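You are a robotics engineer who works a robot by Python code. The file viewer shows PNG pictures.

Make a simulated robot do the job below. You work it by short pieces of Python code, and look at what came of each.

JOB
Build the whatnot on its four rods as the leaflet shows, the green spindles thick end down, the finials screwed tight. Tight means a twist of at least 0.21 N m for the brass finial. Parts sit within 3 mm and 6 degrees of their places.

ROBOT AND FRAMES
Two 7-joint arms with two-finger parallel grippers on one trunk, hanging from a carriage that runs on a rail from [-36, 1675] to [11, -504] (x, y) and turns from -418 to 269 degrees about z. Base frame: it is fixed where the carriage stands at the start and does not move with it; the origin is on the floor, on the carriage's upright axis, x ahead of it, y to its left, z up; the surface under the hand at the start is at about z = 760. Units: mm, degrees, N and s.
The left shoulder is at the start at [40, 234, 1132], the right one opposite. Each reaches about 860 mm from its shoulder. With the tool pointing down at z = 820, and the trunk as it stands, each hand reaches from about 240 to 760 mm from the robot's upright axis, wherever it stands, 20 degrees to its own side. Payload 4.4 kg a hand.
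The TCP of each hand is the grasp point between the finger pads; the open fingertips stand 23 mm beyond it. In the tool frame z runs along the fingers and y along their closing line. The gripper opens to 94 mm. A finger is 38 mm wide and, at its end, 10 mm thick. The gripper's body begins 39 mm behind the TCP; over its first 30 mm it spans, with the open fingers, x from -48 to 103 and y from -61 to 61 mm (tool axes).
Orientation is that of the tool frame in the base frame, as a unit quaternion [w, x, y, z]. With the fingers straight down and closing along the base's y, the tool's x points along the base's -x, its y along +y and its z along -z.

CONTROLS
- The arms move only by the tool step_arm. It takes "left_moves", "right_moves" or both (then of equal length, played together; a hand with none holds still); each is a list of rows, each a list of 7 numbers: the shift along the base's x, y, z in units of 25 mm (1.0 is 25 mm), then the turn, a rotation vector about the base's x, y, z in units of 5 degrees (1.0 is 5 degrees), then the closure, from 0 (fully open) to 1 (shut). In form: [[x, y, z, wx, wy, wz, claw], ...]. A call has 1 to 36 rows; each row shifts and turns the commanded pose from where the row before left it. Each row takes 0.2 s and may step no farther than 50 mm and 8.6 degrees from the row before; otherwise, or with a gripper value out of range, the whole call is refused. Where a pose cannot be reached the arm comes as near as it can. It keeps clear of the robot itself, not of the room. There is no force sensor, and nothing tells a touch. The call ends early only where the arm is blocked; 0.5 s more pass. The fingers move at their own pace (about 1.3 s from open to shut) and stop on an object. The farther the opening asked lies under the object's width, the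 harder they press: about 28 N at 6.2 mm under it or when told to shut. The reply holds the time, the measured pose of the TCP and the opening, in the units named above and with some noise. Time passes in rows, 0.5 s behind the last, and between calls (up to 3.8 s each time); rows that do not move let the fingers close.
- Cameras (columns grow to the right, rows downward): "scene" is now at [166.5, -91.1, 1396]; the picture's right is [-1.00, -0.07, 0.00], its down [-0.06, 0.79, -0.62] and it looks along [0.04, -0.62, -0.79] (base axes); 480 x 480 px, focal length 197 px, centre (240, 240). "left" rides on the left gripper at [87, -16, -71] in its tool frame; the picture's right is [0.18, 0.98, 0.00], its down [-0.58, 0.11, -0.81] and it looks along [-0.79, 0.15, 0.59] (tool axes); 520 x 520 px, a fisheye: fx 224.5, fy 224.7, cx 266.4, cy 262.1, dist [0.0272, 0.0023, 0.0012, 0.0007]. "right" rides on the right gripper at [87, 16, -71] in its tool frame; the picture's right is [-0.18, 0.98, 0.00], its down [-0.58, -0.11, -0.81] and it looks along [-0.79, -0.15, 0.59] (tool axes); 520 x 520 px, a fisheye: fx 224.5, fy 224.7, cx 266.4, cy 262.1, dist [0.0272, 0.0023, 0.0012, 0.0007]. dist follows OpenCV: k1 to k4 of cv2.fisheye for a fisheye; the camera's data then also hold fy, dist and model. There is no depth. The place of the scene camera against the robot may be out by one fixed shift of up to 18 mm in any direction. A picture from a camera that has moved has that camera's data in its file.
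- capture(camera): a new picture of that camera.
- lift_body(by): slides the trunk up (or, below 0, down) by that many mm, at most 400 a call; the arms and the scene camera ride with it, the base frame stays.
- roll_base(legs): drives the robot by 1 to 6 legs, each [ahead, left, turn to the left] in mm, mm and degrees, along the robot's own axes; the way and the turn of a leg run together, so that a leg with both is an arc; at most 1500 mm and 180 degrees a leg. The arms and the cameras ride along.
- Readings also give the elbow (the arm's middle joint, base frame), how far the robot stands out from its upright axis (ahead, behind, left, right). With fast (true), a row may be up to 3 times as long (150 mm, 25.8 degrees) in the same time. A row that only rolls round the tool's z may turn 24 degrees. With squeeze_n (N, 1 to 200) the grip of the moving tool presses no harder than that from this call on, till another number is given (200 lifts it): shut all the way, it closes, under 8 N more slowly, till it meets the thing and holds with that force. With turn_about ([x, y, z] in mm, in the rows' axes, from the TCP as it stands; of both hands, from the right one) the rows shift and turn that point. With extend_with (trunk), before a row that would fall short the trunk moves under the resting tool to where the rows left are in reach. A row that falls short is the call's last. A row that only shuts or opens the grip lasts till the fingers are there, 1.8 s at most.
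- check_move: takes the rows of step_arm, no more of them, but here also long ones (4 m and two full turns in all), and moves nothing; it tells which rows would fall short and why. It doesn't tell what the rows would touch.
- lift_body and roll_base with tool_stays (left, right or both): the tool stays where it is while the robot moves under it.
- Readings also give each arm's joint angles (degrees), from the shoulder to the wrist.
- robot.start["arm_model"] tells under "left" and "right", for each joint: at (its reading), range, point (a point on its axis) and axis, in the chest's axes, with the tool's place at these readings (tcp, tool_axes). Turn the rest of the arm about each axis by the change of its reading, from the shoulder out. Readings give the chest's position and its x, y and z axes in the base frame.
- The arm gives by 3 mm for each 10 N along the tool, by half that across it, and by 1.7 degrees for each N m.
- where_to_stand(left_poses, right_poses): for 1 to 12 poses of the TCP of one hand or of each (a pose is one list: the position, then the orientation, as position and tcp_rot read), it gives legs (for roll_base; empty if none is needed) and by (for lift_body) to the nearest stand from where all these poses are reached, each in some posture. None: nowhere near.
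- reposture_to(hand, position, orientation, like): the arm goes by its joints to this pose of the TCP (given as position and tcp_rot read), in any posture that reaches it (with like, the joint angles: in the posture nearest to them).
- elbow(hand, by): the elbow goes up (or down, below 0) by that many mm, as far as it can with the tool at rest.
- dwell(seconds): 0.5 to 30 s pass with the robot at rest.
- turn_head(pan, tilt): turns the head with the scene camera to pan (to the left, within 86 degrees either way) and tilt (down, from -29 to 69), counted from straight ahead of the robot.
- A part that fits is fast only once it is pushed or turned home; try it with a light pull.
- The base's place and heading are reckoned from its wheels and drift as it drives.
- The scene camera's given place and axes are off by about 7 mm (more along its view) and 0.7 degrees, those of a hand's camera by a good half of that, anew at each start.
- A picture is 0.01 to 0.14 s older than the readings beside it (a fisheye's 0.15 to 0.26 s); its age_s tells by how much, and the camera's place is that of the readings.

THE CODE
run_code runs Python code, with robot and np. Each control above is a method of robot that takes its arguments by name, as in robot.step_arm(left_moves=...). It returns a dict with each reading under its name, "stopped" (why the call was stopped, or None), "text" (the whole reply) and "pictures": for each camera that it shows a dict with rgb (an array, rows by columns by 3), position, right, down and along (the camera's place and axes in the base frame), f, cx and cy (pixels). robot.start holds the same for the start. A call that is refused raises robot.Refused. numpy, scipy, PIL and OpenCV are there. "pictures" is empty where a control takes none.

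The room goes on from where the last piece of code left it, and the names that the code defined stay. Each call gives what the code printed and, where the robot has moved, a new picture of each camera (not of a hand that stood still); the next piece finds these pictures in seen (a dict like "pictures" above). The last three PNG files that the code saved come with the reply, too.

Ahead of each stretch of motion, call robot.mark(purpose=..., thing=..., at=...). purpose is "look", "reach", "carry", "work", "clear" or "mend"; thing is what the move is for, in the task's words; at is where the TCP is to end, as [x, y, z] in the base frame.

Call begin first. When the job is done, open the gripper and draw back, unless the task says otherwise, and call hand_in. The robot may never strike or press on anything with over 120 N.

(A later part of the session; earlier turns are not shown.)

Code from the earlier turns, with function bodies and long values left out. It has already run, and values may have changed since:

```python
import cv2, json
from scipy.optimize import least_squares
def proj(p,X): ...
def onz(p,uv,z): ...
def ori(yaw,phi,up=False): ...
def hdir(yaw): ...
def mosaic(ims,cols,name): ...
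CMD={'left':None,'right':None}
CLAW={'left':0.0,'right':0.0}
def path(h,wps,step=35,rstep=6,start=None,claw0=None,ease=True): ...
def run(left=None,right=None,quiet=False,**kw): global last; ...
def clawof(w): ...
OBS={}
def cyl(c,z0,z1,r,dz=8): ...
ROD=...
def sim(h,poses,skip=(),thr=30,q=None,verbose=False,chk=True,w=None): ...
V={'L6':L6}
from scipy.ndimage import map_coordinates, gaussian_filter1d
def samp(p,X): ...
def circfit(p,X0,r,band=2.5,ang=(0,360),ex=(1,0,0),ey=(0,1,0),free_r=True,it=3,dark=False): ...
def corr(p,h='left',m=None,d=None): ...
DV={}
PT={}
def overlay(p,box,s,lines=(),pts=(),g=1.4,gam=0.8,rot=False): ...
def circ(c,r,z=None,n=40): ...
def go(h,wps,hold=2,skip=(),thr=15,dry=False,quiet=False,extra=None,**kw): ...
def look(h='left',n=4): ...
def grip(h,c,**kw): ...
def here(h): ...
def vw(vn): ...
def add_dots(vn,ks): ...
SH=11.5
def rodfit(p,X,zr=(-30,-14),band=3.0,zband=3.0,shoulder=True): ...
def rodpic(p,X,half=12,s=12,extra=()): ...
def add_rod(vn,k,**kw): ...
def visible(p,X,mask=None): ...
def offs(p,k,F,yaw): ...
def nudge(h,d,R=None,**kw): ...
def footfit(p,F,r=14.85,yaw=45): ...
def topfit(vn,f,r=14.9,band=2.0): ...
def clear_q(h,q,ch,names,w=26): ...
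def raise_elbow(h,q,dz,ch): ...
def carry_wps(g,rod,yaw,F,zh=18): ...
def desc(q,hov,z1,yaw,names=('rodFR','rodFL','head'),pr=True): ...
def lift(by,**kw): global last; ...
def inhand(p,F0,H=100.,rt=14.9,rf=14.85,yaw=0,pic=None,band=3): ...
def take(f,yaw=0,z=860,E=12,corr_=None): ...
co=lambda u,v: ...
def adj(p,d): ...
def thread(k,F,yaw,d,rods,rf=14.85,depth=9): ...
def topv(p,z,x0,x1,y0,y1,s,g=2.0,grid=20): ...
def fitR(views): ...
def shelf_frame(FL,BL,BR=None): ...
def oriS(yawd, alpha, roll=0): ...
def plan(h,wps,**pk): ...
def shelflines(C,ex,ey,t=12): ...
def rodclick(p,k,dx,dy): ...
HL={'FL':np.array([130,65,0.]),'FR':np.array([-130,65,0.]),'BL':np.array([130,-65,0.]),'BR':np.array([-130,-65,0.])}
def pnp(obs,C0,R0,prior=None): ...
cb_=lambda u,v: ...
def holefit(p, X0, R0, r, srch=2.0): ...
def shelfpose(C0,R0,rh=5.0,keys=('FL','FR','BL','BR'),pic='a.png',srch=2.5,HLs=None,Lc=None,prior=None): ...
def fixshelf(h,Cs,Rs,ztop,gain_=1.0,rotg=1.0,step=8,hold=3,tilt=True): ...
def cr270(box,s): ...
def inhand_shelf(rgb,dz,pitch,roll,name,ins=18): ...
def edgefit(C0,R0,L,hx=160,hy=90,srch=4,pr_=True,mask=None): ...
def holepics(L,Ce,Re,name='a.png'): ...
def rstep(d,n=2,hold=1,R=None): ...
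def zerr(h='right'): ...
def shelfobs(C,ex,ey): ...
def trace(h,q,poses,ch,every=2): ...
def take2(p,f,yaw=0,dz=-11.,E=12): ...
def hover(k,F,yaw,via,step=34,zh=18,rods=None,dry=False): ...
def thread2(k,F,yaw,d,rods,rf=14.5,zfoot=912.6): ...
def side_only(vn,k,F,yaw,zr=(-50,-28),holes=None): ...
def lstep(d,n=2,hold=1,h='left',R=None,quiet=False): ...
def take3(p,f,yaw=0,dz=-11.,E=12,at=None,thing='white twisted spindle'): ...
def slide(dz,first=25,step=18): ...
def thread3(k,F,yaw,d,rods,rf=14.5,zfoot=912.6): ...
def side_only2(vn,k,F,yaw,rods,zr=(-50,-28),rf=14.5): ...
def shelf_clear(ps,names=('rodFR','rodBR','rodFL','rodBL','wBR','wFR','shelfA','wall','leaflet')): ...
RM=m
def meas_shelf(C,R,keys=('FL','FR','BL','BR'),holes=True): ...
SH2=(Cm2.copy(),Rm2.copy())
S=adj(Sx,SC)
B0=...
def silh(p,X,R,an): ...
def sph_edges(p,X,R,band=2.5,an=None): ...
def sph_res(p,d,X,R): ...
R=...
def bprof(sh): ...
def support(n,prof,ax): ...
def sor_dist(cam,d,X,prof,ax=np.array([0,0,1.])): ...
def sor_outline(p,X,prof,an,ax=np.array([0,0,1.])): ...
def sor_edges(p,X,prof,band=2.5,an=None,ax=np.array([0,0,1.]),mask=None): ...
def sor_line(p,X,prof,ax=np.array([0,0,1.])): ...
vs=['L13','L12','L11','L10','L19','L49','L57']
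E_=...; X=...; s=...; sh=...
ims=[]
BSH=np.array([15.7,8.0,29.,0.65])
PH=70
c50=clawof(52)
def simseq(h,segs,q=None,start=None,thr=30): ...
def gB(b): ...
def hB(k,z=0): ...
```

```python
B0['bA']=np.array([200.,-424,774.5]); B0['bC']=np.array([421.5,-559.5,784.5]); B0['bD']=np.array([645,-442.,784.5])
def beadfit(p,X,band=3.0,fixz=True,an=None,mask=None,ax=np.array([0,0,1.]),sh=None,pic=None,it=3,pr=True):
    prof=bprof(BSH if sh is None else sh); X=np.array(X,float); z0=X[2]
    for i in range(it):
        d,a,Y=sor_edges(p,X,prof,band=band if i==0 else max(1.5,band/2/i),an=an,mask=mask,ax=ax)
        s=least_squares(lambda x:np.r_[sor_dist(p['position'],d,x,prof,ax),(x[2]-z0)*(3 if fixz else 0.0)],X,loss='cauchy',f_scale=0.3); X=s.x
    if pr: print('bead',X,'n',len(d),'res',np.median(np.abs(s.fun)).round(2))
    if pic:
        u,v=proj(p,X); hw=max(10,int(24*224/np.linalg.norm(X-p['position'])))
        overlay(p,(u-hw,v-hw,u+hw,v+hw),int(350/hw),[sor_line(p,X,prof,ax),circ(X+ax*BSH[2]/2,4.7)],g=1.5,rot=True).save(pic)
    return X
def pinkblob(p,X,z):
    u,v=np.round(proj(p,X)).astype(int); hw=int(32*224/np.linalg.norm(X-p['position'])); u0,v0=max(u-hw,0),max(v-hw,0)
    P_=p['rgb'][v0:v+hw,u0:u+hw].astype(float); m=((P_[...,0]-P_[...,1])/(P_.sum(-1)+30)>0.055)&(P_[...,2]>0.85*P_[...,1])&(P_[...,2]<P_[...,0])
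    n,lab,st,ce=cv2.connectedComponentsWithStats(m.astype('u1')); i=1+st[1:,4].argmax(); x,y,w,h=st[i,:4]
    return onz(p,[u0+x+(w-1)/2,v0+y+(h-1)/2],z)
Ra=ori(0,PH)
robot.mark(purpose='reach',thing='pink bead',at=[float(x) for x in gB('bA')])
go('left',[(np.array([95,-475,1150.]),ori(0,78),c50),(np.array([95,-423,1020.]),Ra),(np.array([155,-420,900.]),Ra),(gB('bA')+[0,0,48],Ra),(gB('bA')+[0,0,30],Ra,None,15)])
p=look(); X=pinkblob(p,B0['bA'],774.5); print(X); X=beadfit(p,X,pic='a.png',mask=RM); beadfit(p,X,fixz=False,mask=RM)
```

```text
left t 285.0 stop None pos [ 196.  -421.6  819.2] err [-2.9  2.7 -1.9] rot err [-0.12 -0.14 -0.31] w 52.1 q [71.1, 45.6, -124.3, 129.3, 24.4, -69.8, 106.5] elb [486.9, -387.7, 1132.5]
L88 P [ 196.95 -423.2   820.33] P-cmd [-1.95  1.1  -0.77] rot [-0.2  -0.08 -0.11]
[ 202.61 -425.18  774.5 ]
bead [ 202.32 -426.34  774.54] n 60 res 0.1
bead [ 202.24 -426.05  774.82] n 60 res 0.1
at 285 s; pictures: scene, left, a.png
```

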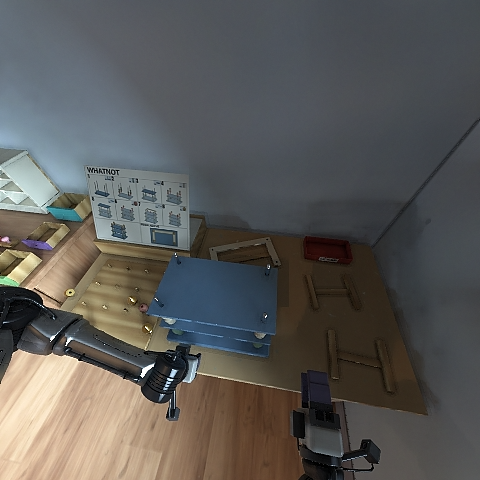

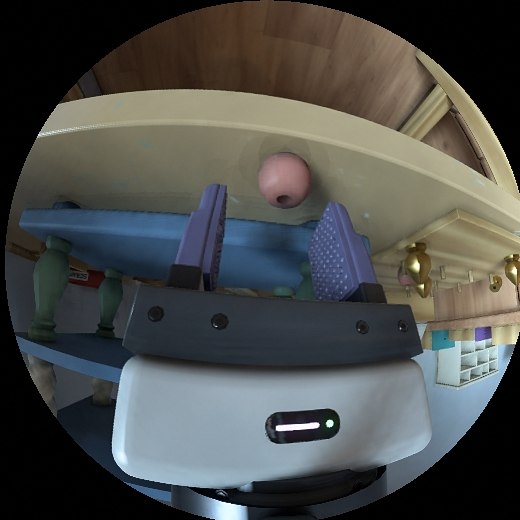

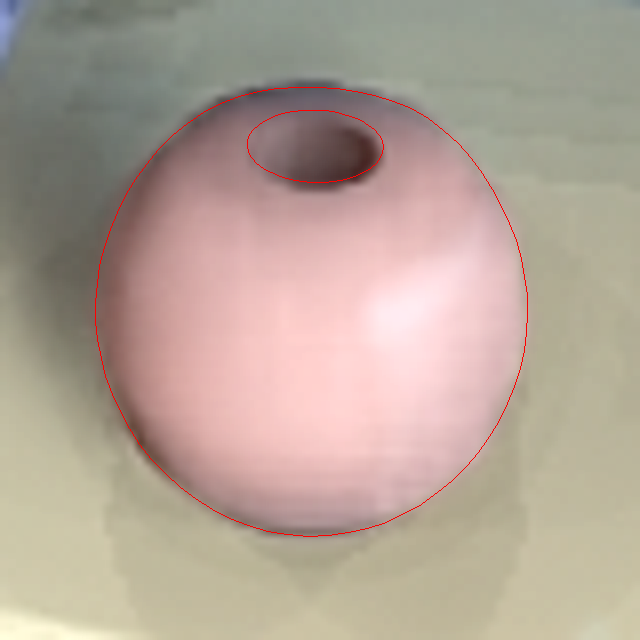

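```python
def takebead(p,X,b,k,yaw,dz=16.5):
    g=X+[0,0,dz]; h=here('left'); d=g-p['P']
    go('left',[(h+[d[0],d[1],d[2]*0.45],None,None,14),(h+d,None,None,14)],hold=1,ease=False)
    p1=look(); X1=beadfit(p1,X,mask=RMb,pr=True); print('bead - TCP',X1-p1['P'])
    grip('left',1.0); OBS.pop(b,None)
    robot.mark(purpose='carry',thing='pink bead',at=[float(x) for x in (ROD[k][0],ROD[k][1],1045.)])
    go('left',[(here('left')+[0,0,45],None,None,15)],hold=2)
    p2=look(); return p1,X1,p2
m=np.zeros((520,520),np.uint8); cv2.circle(m,(266,262),252,1,-1); m[285:]=0; RMb=m
p1,X1,p2=takebead(p,X,'bA','FR',0)
Xh=p2['P']+[0,0,-16.5]
overlay(p2,(215,150,345,290),6,[sor_line(p2,Xh,bprof(BSH)),circ(Xh+[0,0,14],4.7)],g=1.6,rot=True).save('a.png')
```

```text
left t 286.0 stop None pos [ 201.6 -425.9  790.3] err [-2.67  1.55 -1.51] rot err [-0.12 -0.3  -0.28] w 52.1 q [67.7, 45.1, -124.4, 124.5, 21.8, -66.7, 106.1] elb [482.3, -383.1, 1112.8]
L89 P [ 204.06 -427.4   790.62] P-cmd [-0.21  0.04 -1.19] rot [-0.19 -0.12 -0.17]
bead [ 202.53 -420.56  774.51] n 60 res 0.82
bead - TCP [ -1.53   6.84 -16.11]
left t 287.0 stop None pos [ 201.5 -426.1  790.6] err [-2.77  1.35 -1.21] rot err [-0.12 -0.14 -0.31] w 28.8 q [67.7, 45.2, -124.3, 124.5, 21.8, -66.7, 106.1] elb [482.3, -383.1, 1112.8]
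left t 288.4 stop None pos [ 201.9 -425.7  835.7] err [-2.37  1.75 -1.11] rot err [-0.12 -0.14 -0.31] w 28.7 q [73.3, 47.2, -124.2, 130.9, 26.3, -69.8, 105.2] elb [489.6, -385.9, 1138.9]
L90 P [ 203.13 -427.29  835.82] P-cmd [-1.14  0.15 -0.99] rot [-0.19 -0.11 -0.13]
at 288 s; pictures: scene, left, a.png
```

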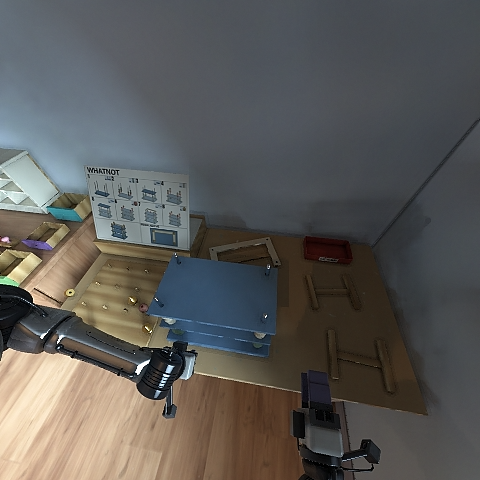

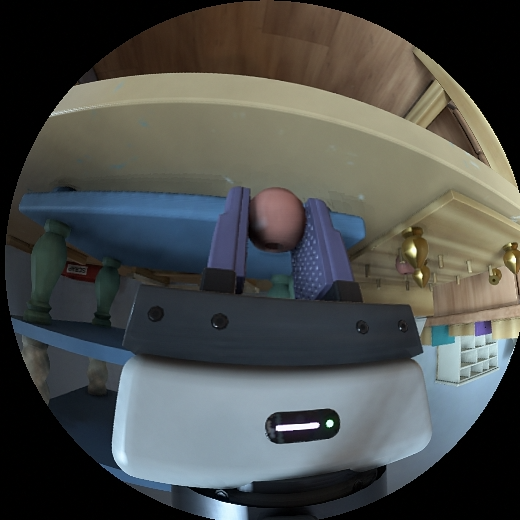

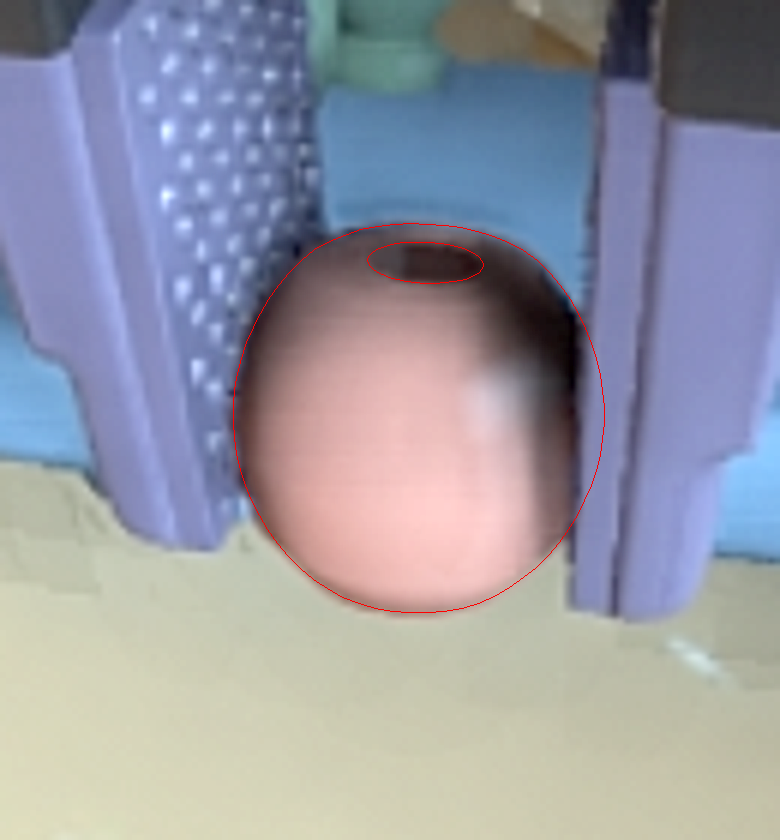

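```python
ANH=np.arange(58,322,4.)
def beadhand(p,Bt=None,pic=None,band=2.0,pr=True):
    X0=p['P']+([0,0,-16.5] if Bt is None else p['R']@Bt)
    X=beadfit(p,X0,band=band,fixz=False,an=ANH,pr=False); prof=bprof(BSH)
    d,a,Y=sor_edges(p,X,prof,band=1.2,an=ANH); r_=sor_dist(p['position'],d,X,prof)
    Xh,rr,e=circfit(p,X+[0,0,14],4.7,band=1.5)
    if pr: print('in hand',X-p['P'],'tool',p['R'].T@(X-p['P']),'res',np.median(np.abs(r_)).round(2),'hole - centre',Xh-X,round(rr,2),round(e,2))
    if pic: overlay(p,(215,150,345,290),6,[sor_line(p,X,prof),circ(X+[0,0,14],4.7)],g=1.6,rot=True).save(pic)
    return p['R'].T@(X-p['P'])
Bt=beadhand(p2,pic='a.png')
overlay(p1,(215,150,345,290),6,[sor_line(p1,X,bprof(BSH))],g=1.6,rot=True).save('b.png')
def hovB(k,Bt,yaw,zh=18): return ROD[k]+[0,0,zh+14.2]-ori(yaw,PH)@Bt
yaw=25; Rp=ori(yaw,PH)
via=[(np.array([130,-422,915.]),ori(0,PH)),(np.array([60,-425,1050.]),ori(12,PH)),(np.array([20,-470,1125.]),ori(22,PH)),(hovB('FR',Bt,yaw)+[3,8,10],Rp),(hovB('FR',Bt,yaw),Rp,None,10)]
go('left',via,dry=True,skip=['rodFR'])
```

```text
in hand [  0.08  -0.14 -16.76] tool [ 5.65  0.05 15.77] res 0.1 hole - centre [ 0.01 -0.3  14.  ] 4.59 0.26
rows 16 ik err 0.0 q end [100.  21. -95. 120.  78. -79.  77.] elbow [ 339. -482. 1294.] close: [((29.2, 0), ('box', 'shelfA'))]
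every row is in reach
at 288 s; pictures: scene, a.png, b.png
```

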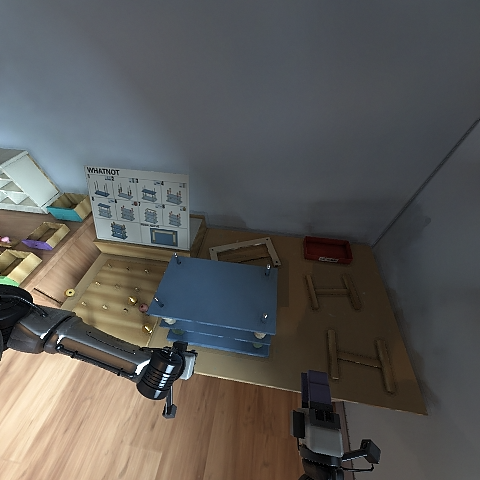

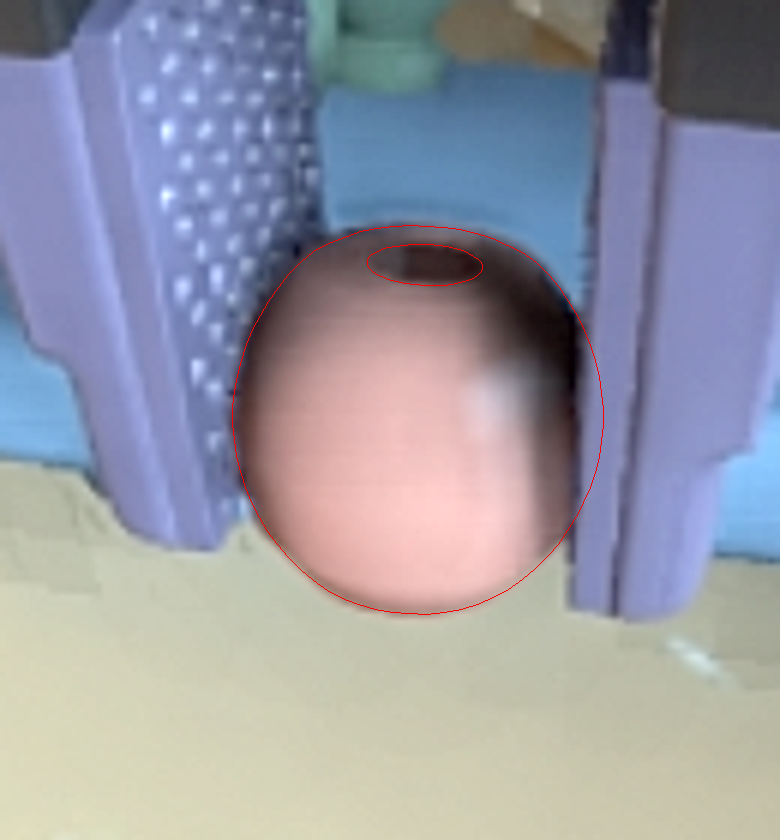

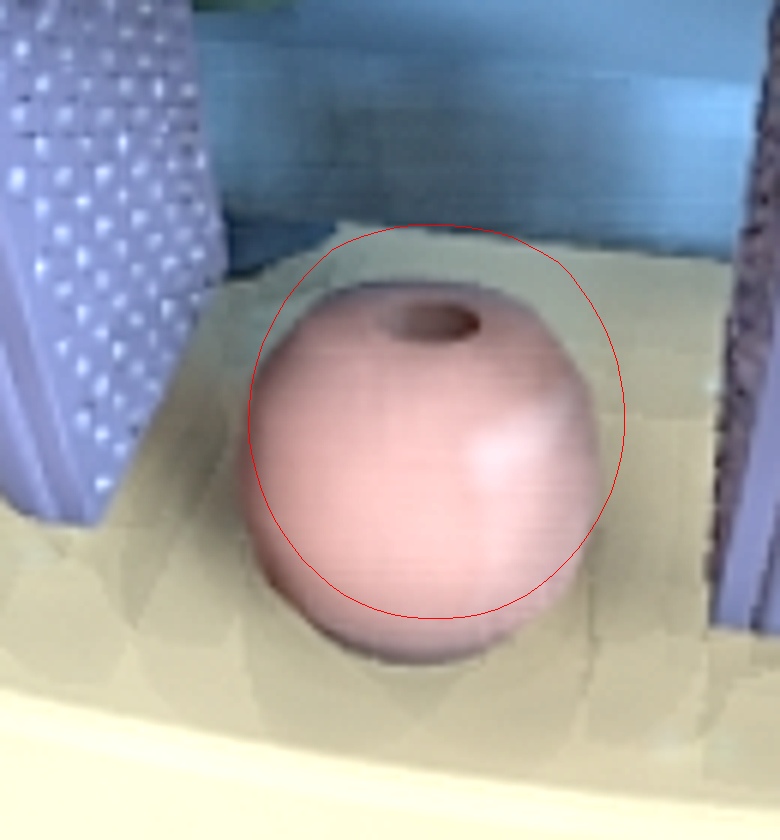

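```python
m=np.zeros((520,520),np.uint8); cv2.circle(m,(266,262),250,1,-1)
cv2.fillPoly(m,[np.array([[222,180],[262,180],[290,180],[330,192],[345,235],[368,288],[420,298],[440,400],[440,520],[100,520],[105,380],[130,278],[195,282],[205,225]])],0); RMh=m
def shelf_edges(p,srch=3.0,mask=None,skip=None):
    C0,R0=SH2; hx,hy=160,90; mask=RM if mask is None else mask
    E_=[(np.array([x,s*hy,0.]),np.array([0,s,0.])) for s in(-1,1) for x in np.arange(-154,155,6)]+[(np.array([s*hx,y,0.]),np.array([s,0,0.])) for s in(-1,1) for y in np.arange(-84,85,5)]
    A=[];B=[];N=[]; tp=np.arange(-1,1.001,0.025)
    for X,n in E_:
        Xw=C0+R0@X; nw=R0@n; tw=np.cross(nw,R0[:,2])
        if not visible(p,Xw,mask): continue
        uv=proj(p,Xw); tt=proj(p,Xw+tw)-uv; tt/=np.linalg.norm(tt); nn=np.array([-tt[1],tt[0]])
        if skip is not None and skip(uv): continue
        w=max(2.5,srch*224/np.linalg.norm(Xw-p['position']))
        q=uv+(tp*w)[None,:,None]*nn+np.linspace(-1.5,1.5,4)[:,None,None]*tt
        qi=np.round(q).astype(int).clip(0,519)
        if not mask[qi[...,1],qi[...,0]].all(): continue
        I=cv2.remap(np.asarray(p['rgb']).astype('f4'),q[...,0].astype('f4'),q[...,1].astype('f4'),cv2.INTER_CUBIC).mean(0)
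        g=np.linalg.norm(gaussian_filter1d(I,0.5/(0.025*w),axis=0,order=1,mode='nearest'),axis=-1)/(0.025*w); j=g.argmax()
        if 0<j<len(tp)-1 and g[j]>4: A.append(Xw);B.append(uv+tp[j]*w*nn);N.append(nn)
    return np.array(A),np.array(B),np.array(N)
def locS(vn,rods=(),st=1.2,sr=0.2,pr=True,zr=(-30,-14),skip=None,noshoulder=()):
    p=vw(vn); d=DV.get(vn,np.zeros(6))
    for it in range(2):
        A,B,N=shelf_edges(p,3.5 if it==0 else 1.5,skip=skip); ims=[]; ro=[]
        for k in rods:
            if k in noshoulder: X,rr=rodfit(p,ROD[k],zr=noshoulder[k],shoulder=False); zc=np.mean(noshoulder[k])
            else: X,rr=rodfit(p,ROD[k],zr=zr,band=3.0 if it==0 else 1.5,zband=3.0 if it==0 else 2.0); zc=-SH; ims.append(rodpic(p,X))
            Y=X+[0,0,zc]; tv=proj(p,Y+[0,0,1])-proj(p,Y); tv/=np.linalg.norm(tv)
            ro.append((ROD[k]+[0,0,zc],proj(p,Y),np.array([[-tv[1],tv[0]],tv*(0 if k in noshoulder else 0.6)])))
        def res(d):
            q=corr(V[vn],'left',None,d)
            return np.concatenate([((proj(q,A)-B)*N).sum(1)/0.25/3]+[M@(proj(q,Y)-uv)/0.2 for Y,uv,M in ro]+[d[:3]/st,d[3:]/sr])
        s=least_squares(res,d,loss='soft_l1',f_scale=1.0); d=s.x; DV[vn]=d; p=vw(vn)
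    if pr: print(vn,'d',d,'edges',len(A),'med px',(np.median(np.abs(s.fun[:len(A)]))*0.75).round(2),'rods px',{k:(s.fun[len(A)+2*i:len(A)+2*i+2]*0.2).round(2).tolist() for i,k in enumerate(rods)})
    p['eA']=A
    return p,ims
def boffs(p,k,Bt,yaw):
    d=p['P']+p['R']@Bt-[0,0,14.2]-ROD[k]; print('bead foot - rod',d,'depth',round(d@hdir(yaw),2),'side',round(d@hdir(yaw+90),2)); return d
RM=RMh
go('left',via,step=32)
p=look(); p,ims=locS(p['name'],['FR','BR']); Bt=(Bt+beadhand(p,Bt))/2; d=boffs(p,'FR',Bt,yaw)
mosaic(ims,4,'a.png'); overlay(p,(0,0,520,300),2,[],pts=p['eA'],g=1.5,rot=True).save('b.png')
```

```text
left t 291.9 stop None pos [ -11.7 -512.  1111.7] err [-1.95  1.24 -1.65] rot err [-0.08  0.15 -0.16] w 28.7 q [98.8, 20.9, -94.3, 120.3, 77.0, -79.8, 76.7] elb [335.4, -484.8, 1289.0]
L91 P [ -11.35 -512.6  1113.14] P-cmd [-1.6   0.64 -0.21] rot [-0.14  0.11 -0.09]
L91 d [ 1.25 -0.87 -0.8  -0.21 -0.06  0.1 ] edges 80 med px 0.12 rods px {'FR': [1.36, 0.04], 'BR': [-0.02, 0.58]}
in hand [  0.55   0.89 -16.32] tool [ 6.65  0.09 14.94] res 0.1 hole - centre [-0.3  -0.29 14.  ] 4.5 0.26
bead foot - rod [-1.19 -0.08 17.81] depth 0.58 side 1.05
at 292 s; pictures: scene, left, a.png, b.png
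```

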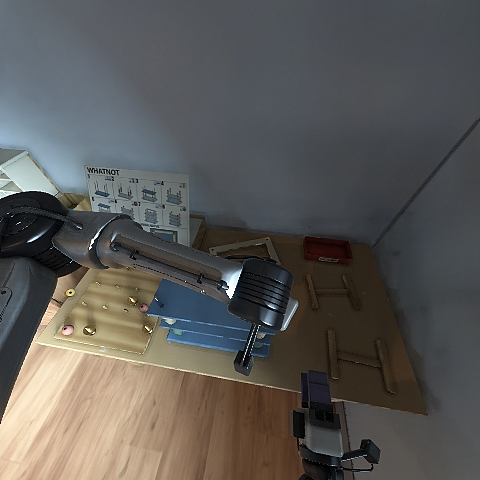

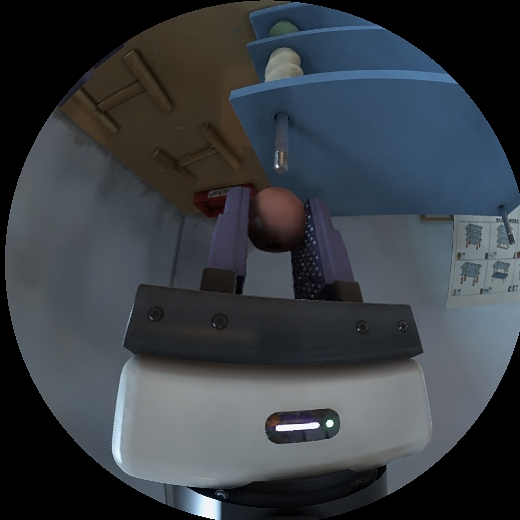

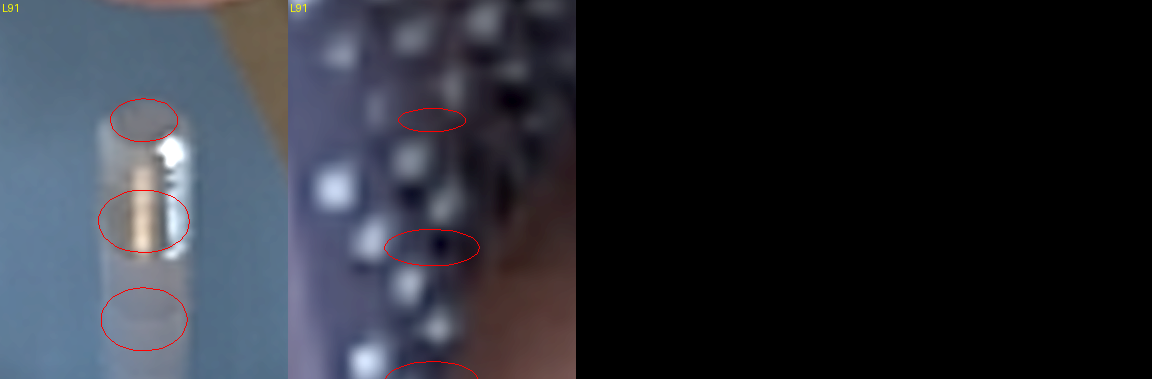

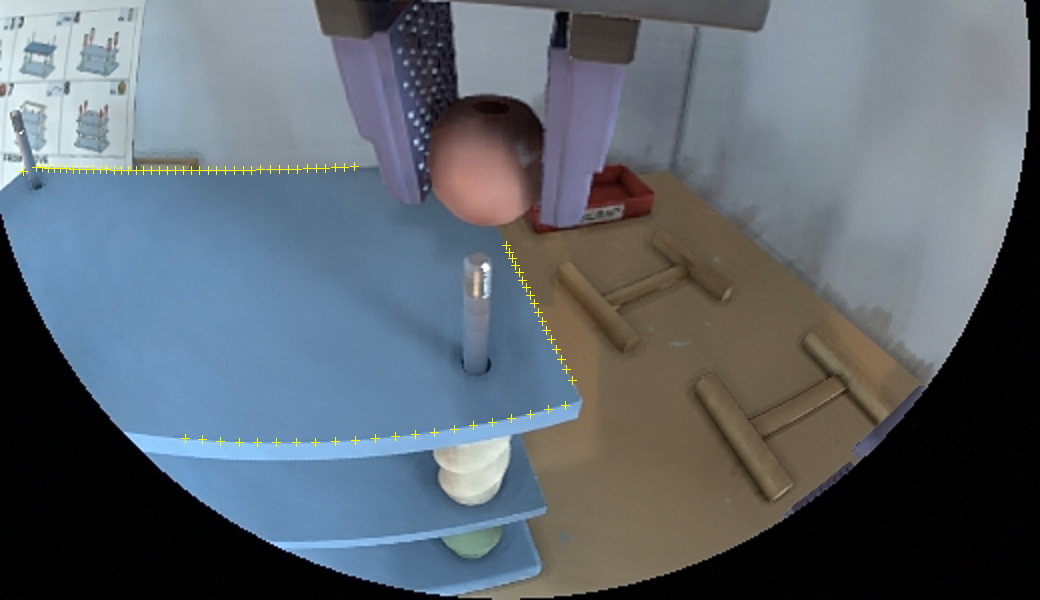

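```python
vn=p['name']; DV.pop(vn)
p,ims=locS(vn,['FR','BL'])
def rodrel(p,k,Bt,yaw,zr=(-30,-14),shoulder=True):
    X,rr=rodfit(p,ROD[k],zr=zr,band=2,zband=2,shoulder=shoulder); d=p['P']+p['R']@Bt-[0,0,14.2]-X
    print('rod seen - map',X-ROD[k],'r',rr,'| foot - rod seen',d,'depth',round(d@hdir(yaw),2),'side',round(d@hdir(yaw+90),2)); return d
d=rodrel(p,'FR',Bt,yaw); rodrel(p,'FR',Bt,yaw,zr=(-46,-30),shoulder=False)
hc=np.r_[ROD['FR'][:2],1014.6]; print(circfit(p,hc,5,band=1.2,ang=(90-yaw-110,90-yaw+110),dark=True)[0]-hc, SH2[0]+SH2[1]@HL['FR']-hc)
u,v=proj(p,ROD['FR']-[0,0,25])
overlay(p,(u-30,v-45,u+30,v+45),10,[circ(hc,5),circ(hc,4),circ(ROD['FR']-[0,0,SH],4),circ(ROD['FR'],2.8)],g=1.8,rot=True).save('a.png')
```

```text
L91 d [ 0.74 -1.2  -1.65 -0.27 -0.15 -0.04] edges 80 med px 0.21 rods px {'FR': [0.83, 0.32], 'BL': [0.24, 0.08]}
rod seen - map [ 0.49 -0.11 -0.5 ] r 3.9000000000000004 | foot - rod seen [-2.16 -0.32 17.46] depth 1.2 side 1.83
rod seen - map [ 0.63 -0.15  0.  ] r 3.95 | foot - rod seen [-2.31 -0.28 16.96] depth 1.23 side 1.97
[0.45 0.94 0.  ] [1.12 0.05 0.3 ]
at 292 s; pictures: a.png
```

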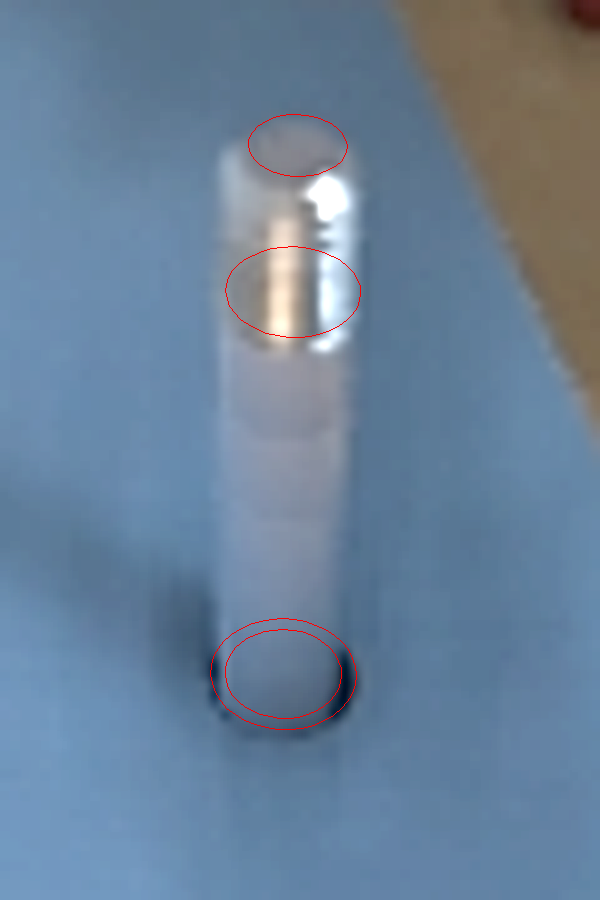

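```python
def rodloc(p,k,yaw,pic=None,shoulder=True,zr=(-44,-16)):
    """rod axis in this view: side from the shank, depth from the shelf hole's near rim (and shoulder)"""
    X,rr=rodfit(p,ROD[k],zr=zr,band=2,zband=2,shoulder=False)
    a=X-p['position']; a[2]=0; a/=np.linalg.norm(a); r=np.cross(a,[0,0,1]); hc=np.r_[X[:2],1014.6]
    an=np.radians(np.linspace(-50,50,15)); t=np.arange(-3,3,0.1)
    I=samp(p,hc+4.4*(np.sin(an)[:,None,None]*r-np.cos(an)[:,None,None]*a)+t[None,:,None]*a).sum(-1)
    prof=gaussian_filter1d(I.mean(0),2); dh=t[prof.argmin()]
    X2,_=rodfit(p,ROD[k],zr=(-30,-14),band=2,zband=2.5); el=np.arctan2(p['position'][2]-(X[2]-SH),np.linalg.norm((X-p['position'])[:2])-4)
    ds=(X2[2]-ROD[k][2])/np.tan(el)
    print('rod side',X-ROD[k],'depth by hole',round(dh,2),'by shoulder',round(ds,2))
    Y=X+a*((dh*0.65+ds*0.35) if shoulder else dh)
    if pic:
        u,v=proj(p,Y-[0,0,25]); hc=np.r_[Y[:2],1014.6]
        overlay(p,(u-40,v-45,u+40,v+75),8,[circ(hc,5),circ(hc,4),circ(Y-[0,0,SH],4),circ(Y,2.8),sor_line(p,p['P']+p['R']@Bt,bprof(BSH))],g=1.8,rot=True).save(pic)
    return Y
def brel(p,Y,Bt,yaw):
    d=p['P']+p['R']@Bt-[0,0,14.2]-Y; print('foot - rod',d,'depth',round(d@hdir(yaw),2),'side',round(d@hdir(yaw+90),2)); return d
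Y=rodloc(p,'FR',yaw); d=brel(p,Y,Bt,yaw)
nudge('left',[-d[0],-d[1],7-d[2]],step=8)
p=look(); p,ims=locS(p['name'],['BL'],skip=None); beadhand(p,Bt); Y=rodloc(p,'FR',yaw,pic='a.png'); d=brel(p,Y,Bt,yaw)
```

```text
rod side [ 0.54 -0.13  0.  ] depth by hole -1.0 by shoulder -0.51
foot - rod [-2.4  -1.11 16.96] depth 2.02 side 1.7
left t 292.8 stop None pos [  -8.3 -510.7 1102.6] err [-0.95  1.43 -0.8 ] rot err [-0.08  0.15 -0.16] w 28.7 q [97.9, 21.2, -95.0, 121.0, 75.6, -79.5, 77.2] elb [340.4, -485.1, 1283.9]
L92 P [  -8.69 -511.97 1103.07] P-cmd [-1.34  0.16 -0.32] rot [-0.22  0.08 -0.07]
L92 d [ 1.16 -0.21 -0.26 -0.17 -0.01 -0.11] edges 77 med px 0.16 rods px {'BL': [0.2, 0.14]}
in hand [  0.54   0.91 -16.26] tool [ 6.65  0.07 14.87] res 0.1 hole - centre [-0.22 -0.24 14.  ] 4.52 0.24
rod side [ 0.68 -0.18  0.  ] depth by hole -1.0 by shoulder -1.73
foot - rod [0.39 0.16 8.28] depth -0.31 side -0.28
at 293 s; pictures: scene, left, a.png
```

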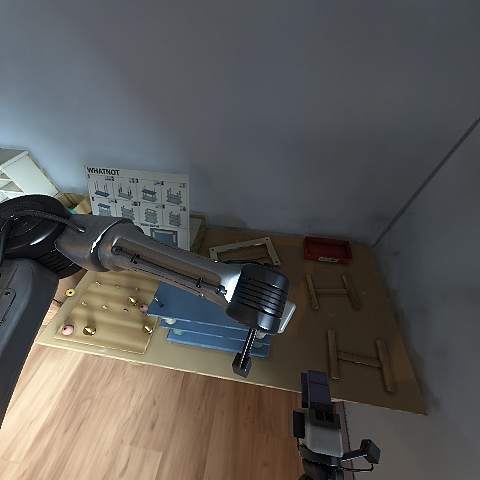

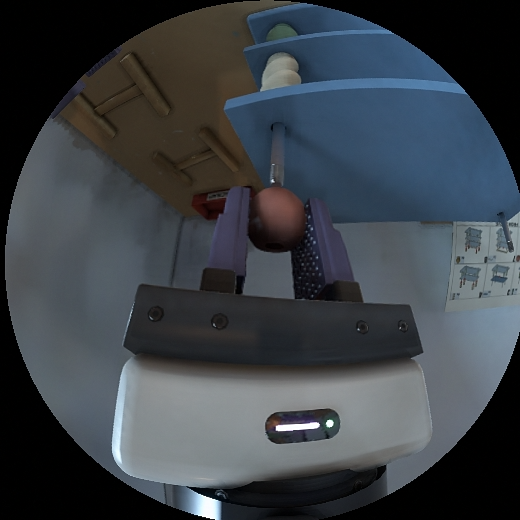

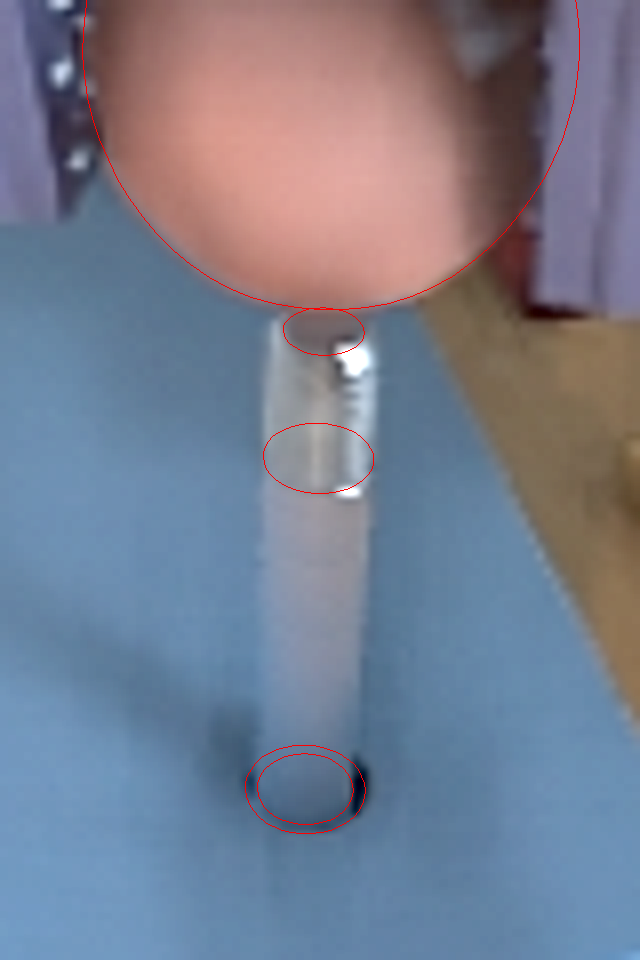

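```python
z0=zerr('left')
nudge('left',[-0.7*d[0],-0.7*d[1],-7.5-d[2]],step=6,hold=2)
p=look(); p,ims=locS(p['name'],['BL']); beadhand(p,Bt,pic='b.png'); Y=rodloc(p,'FR',yaw,pic='a.png',shoulder=False,zr=(-46,-26)); d=brel(p,Y,Bt,yaw); print(z0,zerr('left'))
```

```text
left t 294.1 stop None pos [  -9.3 -512.  1085.7] err [-1.68  0.24 -1.92] rot err [-0.08  0.15 -0.16] w 28.7 q [96.4, 21.1, -96.2, 121.0, 73.4, -78.8, 77.8] elb [339.6, -486.3, 1270.4]
L93 P [  -8.91 -512.07 1086.01] P-cmd [-1.29  0.17 -1.61] rot [-0.07  0.09 -0.08]
L93 d [ 0.8  -0.02  0.39 -0.36 -0.   -0.06] edges 71 med px 0.14 rods px {'BL': [0.09, 0.19]}
in hand [  0.38   0.87 -16.24] tool [ 6.56 -0.06 14.89] res 0.1 hole - centre [-0.05 -0.12 14.  ] 4.53 0.22
rod side [ 0.48 -0.12  0.  ] depth by hole -0.7 by shoulder -1.86
foot - rod [ 0.13  0.72 -8.13] depth -0.71 side 0.19
-0.797170690483199 -1.9174972616565356
at 294 s; pictures: scene, left, b.png, a.png
```

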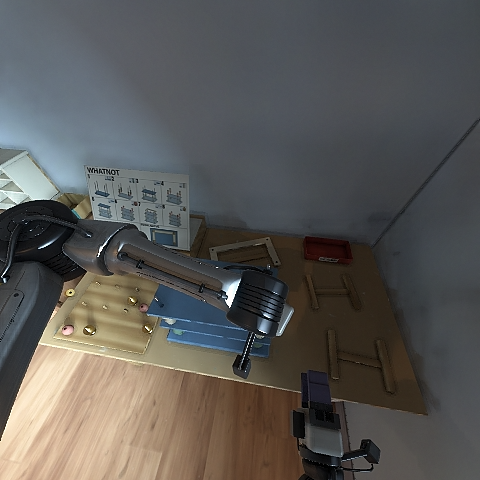

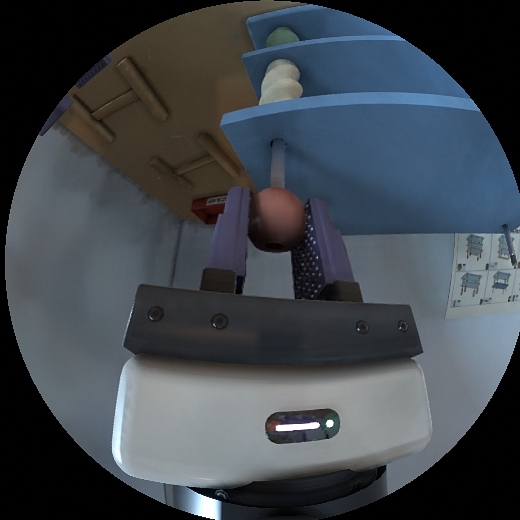

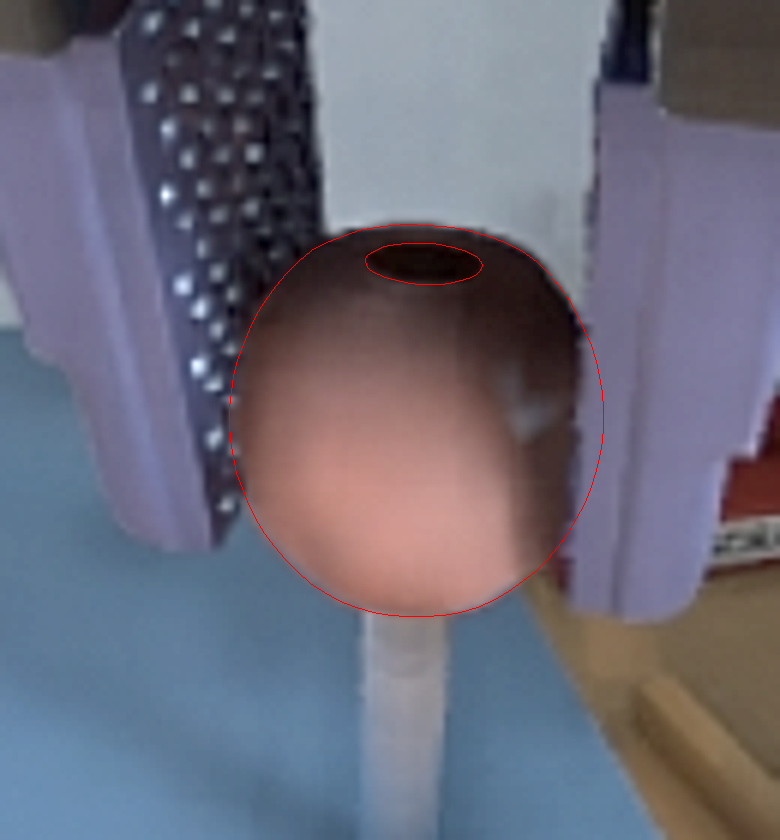

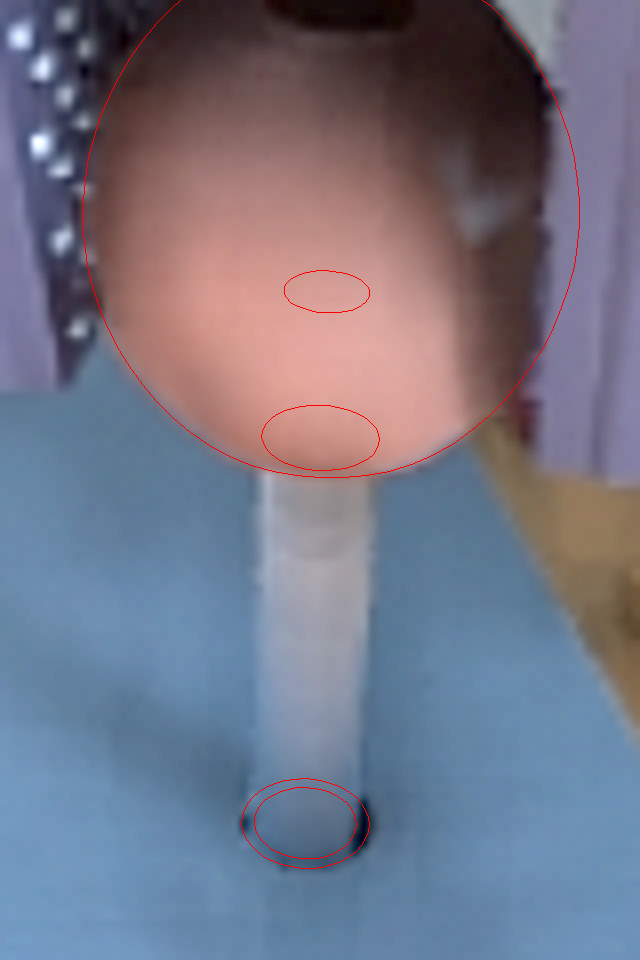

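```python
def beaddown(k,d,yaw,rods,g=0.7):
    z0=zerr('left')
    lstep([-g*d[0],-g*d[1],-16.5-d[2]],n=2,hold=2)
    p=look(); p,_=locS(p['name'],rods); B2=beadhand(p,Bt); Y=rodloc(p,k,yaw,shoulder=False,zr=(-47,-36)); d=brel(p,Y,B2,yaw)
    if d[2]>-14.3 or zerr('left')-z0>3: print('caught'); return False,d
    nudge('left',[0,0,1015.3-(ROD[k][2]+d[2])],step=13,hold=2)
    p=look(); p,_=locS(p['name'],rods); B2=beadhand(p,Bt); print('foot z',(p['P']+p['R']@B2)[2]-14.2,zerr('left')); return True,d
ok,d=beaddown('FR',d,yaw,['BL'])
```

```text
left t 295.0 stop None pos [ -10.9 -511.9 1081.8] err [-3.19  0.84  2.55] rot err [-0.08  0.15 -0.16] w 28.7 q [95.9, 21.1, -96.4, 121.0, 72.7, -78.6, 77.7] elb [335.6, -488.7, 1269.1]
L94 P [  -9.78 -511.31 1083.55] P-cmd [-2.06  1.43  4.3 ] rot [-0.2   0.3  -0.15]
L94 d [ 2.21 -1.34 -0.64 -0.16 -0.04 -0.14] edges 71 med px 0.12 rods px {'BL': [0.11, 0.1]}
in hand [  0.39   0.82 -16.27] tool [ 6.53  0.02 14.93] res 0.1 hole - centre [-0.11 -0.14 14.  ] 4.47 0.26
rod side [ 0.72 -0.19  0.  ] depth by hole -0.9 by shoulder -2.55
foot - rod [  0.51   0.54 -11.36] depth -0.7 side -0.23
caught
at 295 s; pictures: scene, left
```

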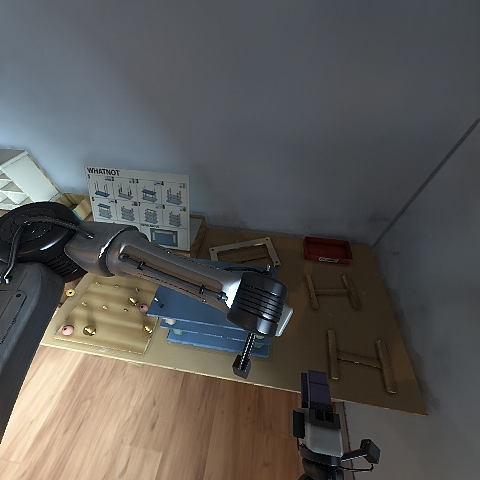

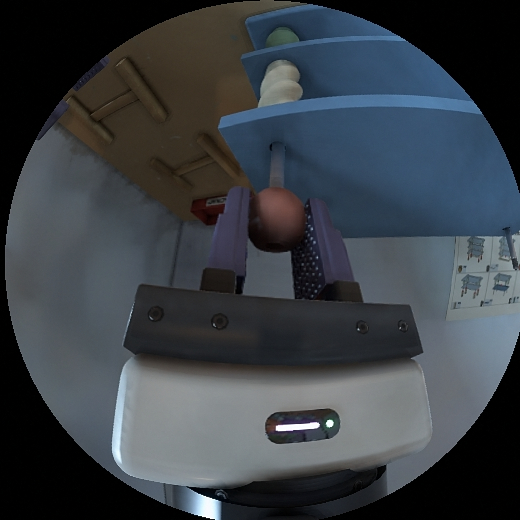

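```python
robot.mark(purpose='mend',thing='pink bead',at=[float(x) for x in here('left')])
lstep([-0.6,-0.8,1.5],n=1,hold=2)
p=look(); p,_=locS(p['name'],['BL']); B2=beadhand(p,Bt); Y=rodloc(p,'FR',yaw,shoulder=False,zr=(-47,-36)); d=brel(p,Y,B2,yaw); print(zerr('left'))
```

```text
left t 295.7 stop None pos [ -11.  -512.1 1081.8] err [-2.69  1.44  1.05] rot err [ 0.21 -0.1  -0.2 ] w 28.7 q [95.9, 21.0, -96.3, 120.7, 73.0, -78.7, 77.5] elb [340.8, -484.8, 1272.0]
L95 P [  -9.12 -513.41 1083.55] P-cmd [-0.81  0.13  2.8 ] rot [-0.05  0.04 -0.16]
L95 d [ 1.14  0.32 -1.1  -0.21  0.1  -0.1 ] edges 69 med px 0.12 rods px {'BL': [0.11, 0.11]}
in hand [  0.4    0.84 -16.28] tool [ 6.51  0.01 14.95] res 0.1 hole - centre [-0.04 -0.25 14.  ] 4.45 0.25
rod side [ 0.58 -0.15  0.  ] depth by hole -1.0 by shoulder -2.84
foot - rod [  0.22  -0.03 -11.83] depth -0.07 side -0.21
1.0529743810982382
at 296 s; pictures: scene
```

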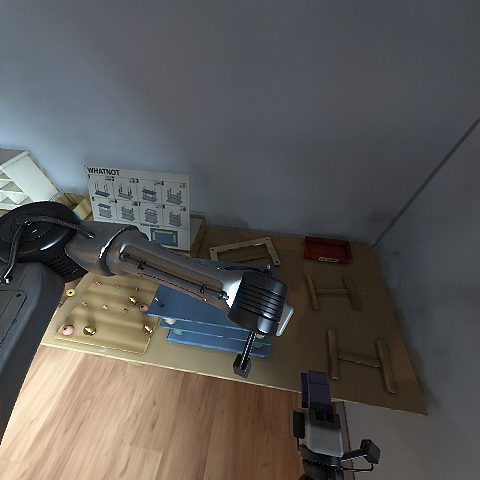

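```python
s=0.7*hdir(yaw+90)
lstep([s[0],s[1],0.3],n=1,hold=2)
p=look(); p,_=locS(p['name'],['BL']); B2=beadhand(p,Bt); Y=rodloc(p,'FR',yaw,shoulder=False,zr=(-47,-36)); d=brel(p,Y,B2,yaw); print(zerr('left'))
```

```text
left t 296.4 stop None pos [ -11.1 -512.  1081.8] err [-2.15  1.25  0.75] rot err [-0.03  0.02 -0.3 ] w 28.7 q [95.9, 21.0, -96.4, 120.8, 72.9, -78.8, 77.7] elb [340.8, -484.8, 1272.0]
L96 P [  -9.21 -513.31 1083.53] P-cmd [-0.26 -0.06  2.48] rot [-0.16  0.   -0.11]
L96 d [ 1.23  0.36 -0.86 -0.16  0.02 -0.11] edges 70 med px 0.12 rods px {'BL': [0.07, 0.04]}
in hand [  0.45   0.67 -16.37] tool [ 6.43  0.09 15.07] res 0.1 hole - centre [-0.15 -0.3  14.  ] 4.46 0.25
rod side [ 0.68 -0.18  0.  ] depth by hole -1.1 by shoulder -2.39
foot - rod [  0.15  -0.12 -11.7 ] depth 0.04 side -0.19
0.7529743810982836
at 296 s; pictures: scene
```

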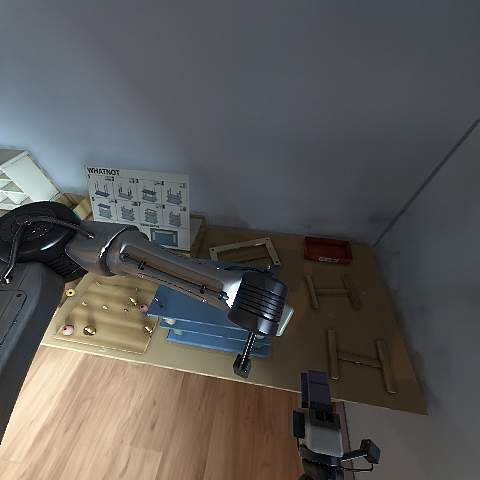

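```python
pr=look('right',10); Xb=p['P']+p['R']@B2
u,v=proj(pr,Xb); print(u,v)
A=overlay(pr,(u-30,v-30,u+50,v+30),12,[],g=2.2)
Bq=overlay(pr,(u-30,v-30,u+50,v+30),12,[sor_line(pr,Xb,bprof(BSH)),circ(Y-[0,0,30],4),circ(Y-[0,0,49],4)],g=2.2)
A.rotate(-90,expand=True).save('a.png'); Bq.rotate(-90,expand=True).save('b.png')
```

```text
R97 P [-127.88 -402.61 1000.17] P-cmd [1.19 1.67 0.77] rot [-0.54 -0.21  0.04]
233.38030448503247 246.21891637894018
at 296 s; pictures: a.png, b.png
```

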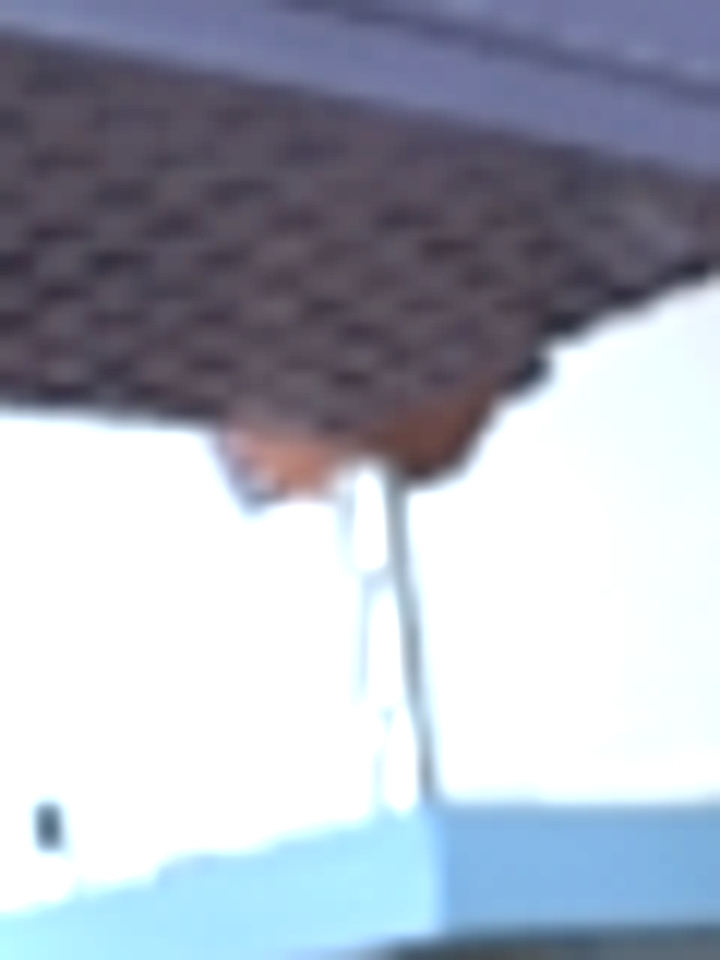

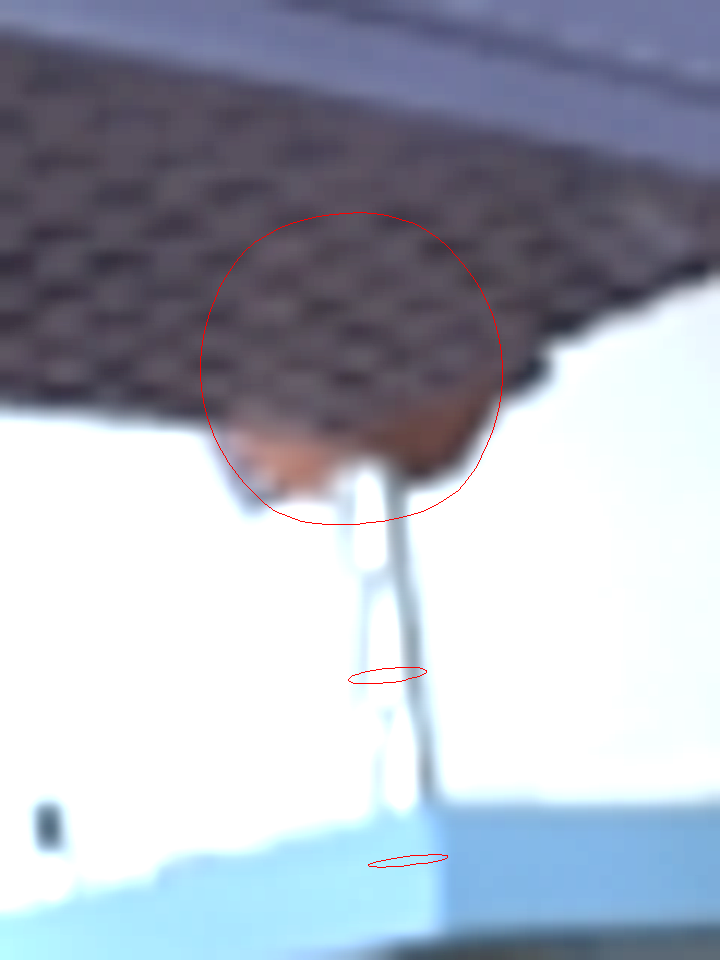

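```python
def wiggle(yaw,c=(0,0),r=1.3,dz=0,pat=((1,0),(0,1),(-1,0),(0,-1),(0,0))):
    p0,R0=CMD['left']; c=np.r_[c,dz]
    return run(left=[(p0+c+r*(a*hdir(yaw)+b*hdir(yaw+90)),R0,CLAW['left']) for a,b in pat]+[(p0+c,R0,CLAW['left'])]*2)
wiggle(yaw,c=(0.4,-0.15),r=1.6,dz=-0.8)
p=look(); p,_=locS(p['name'],['BL']); B2=beadhand(p,Bt); Y=rodloc(p,'FR',yaw,shoulder=False,zr=(-47,-36)); d=brel(p,Y,B2,yaw); print(zerr('left'))
```

```text
left t 297.9 stop None pos [ -11.2 -512.  1081.8] err [-2.65  1.4   1.55] rot err [-0.03  0.02 -0.3 ] w 28.7 q [95.8, 21.0, -96.3, 120.8, 72.9, -78.8, 77.7] elb [337.1, -486.2, 1266.4]
L98 P [  -9.29 -513.32 1083.53] P-cmd [-0.75  0.08  3.29] rot [-0.16  0.01 -0.1 ]
L98 d [ 1.17  0.31 -1.01 -0.19  0.03 -0.11] edges 70 med px 0.07 rods px {'BL': [0.07, 0.01]}
in hand [  0.43   0.66 -16.36] tool [ 6.42  0.07 15.07] res 0.1 hole - centre [-0.06 -0.32 14.  ] 4.46 0.25
rod side [ 0.63 -0.16  0.  ] depth by hole -0.9 by shoulder -2.84
foot - rod [  0.09  -0.01 -11.84] depth -0.03 side -0.09
1.5529743810982382
at 298 s; pictures: scene
```

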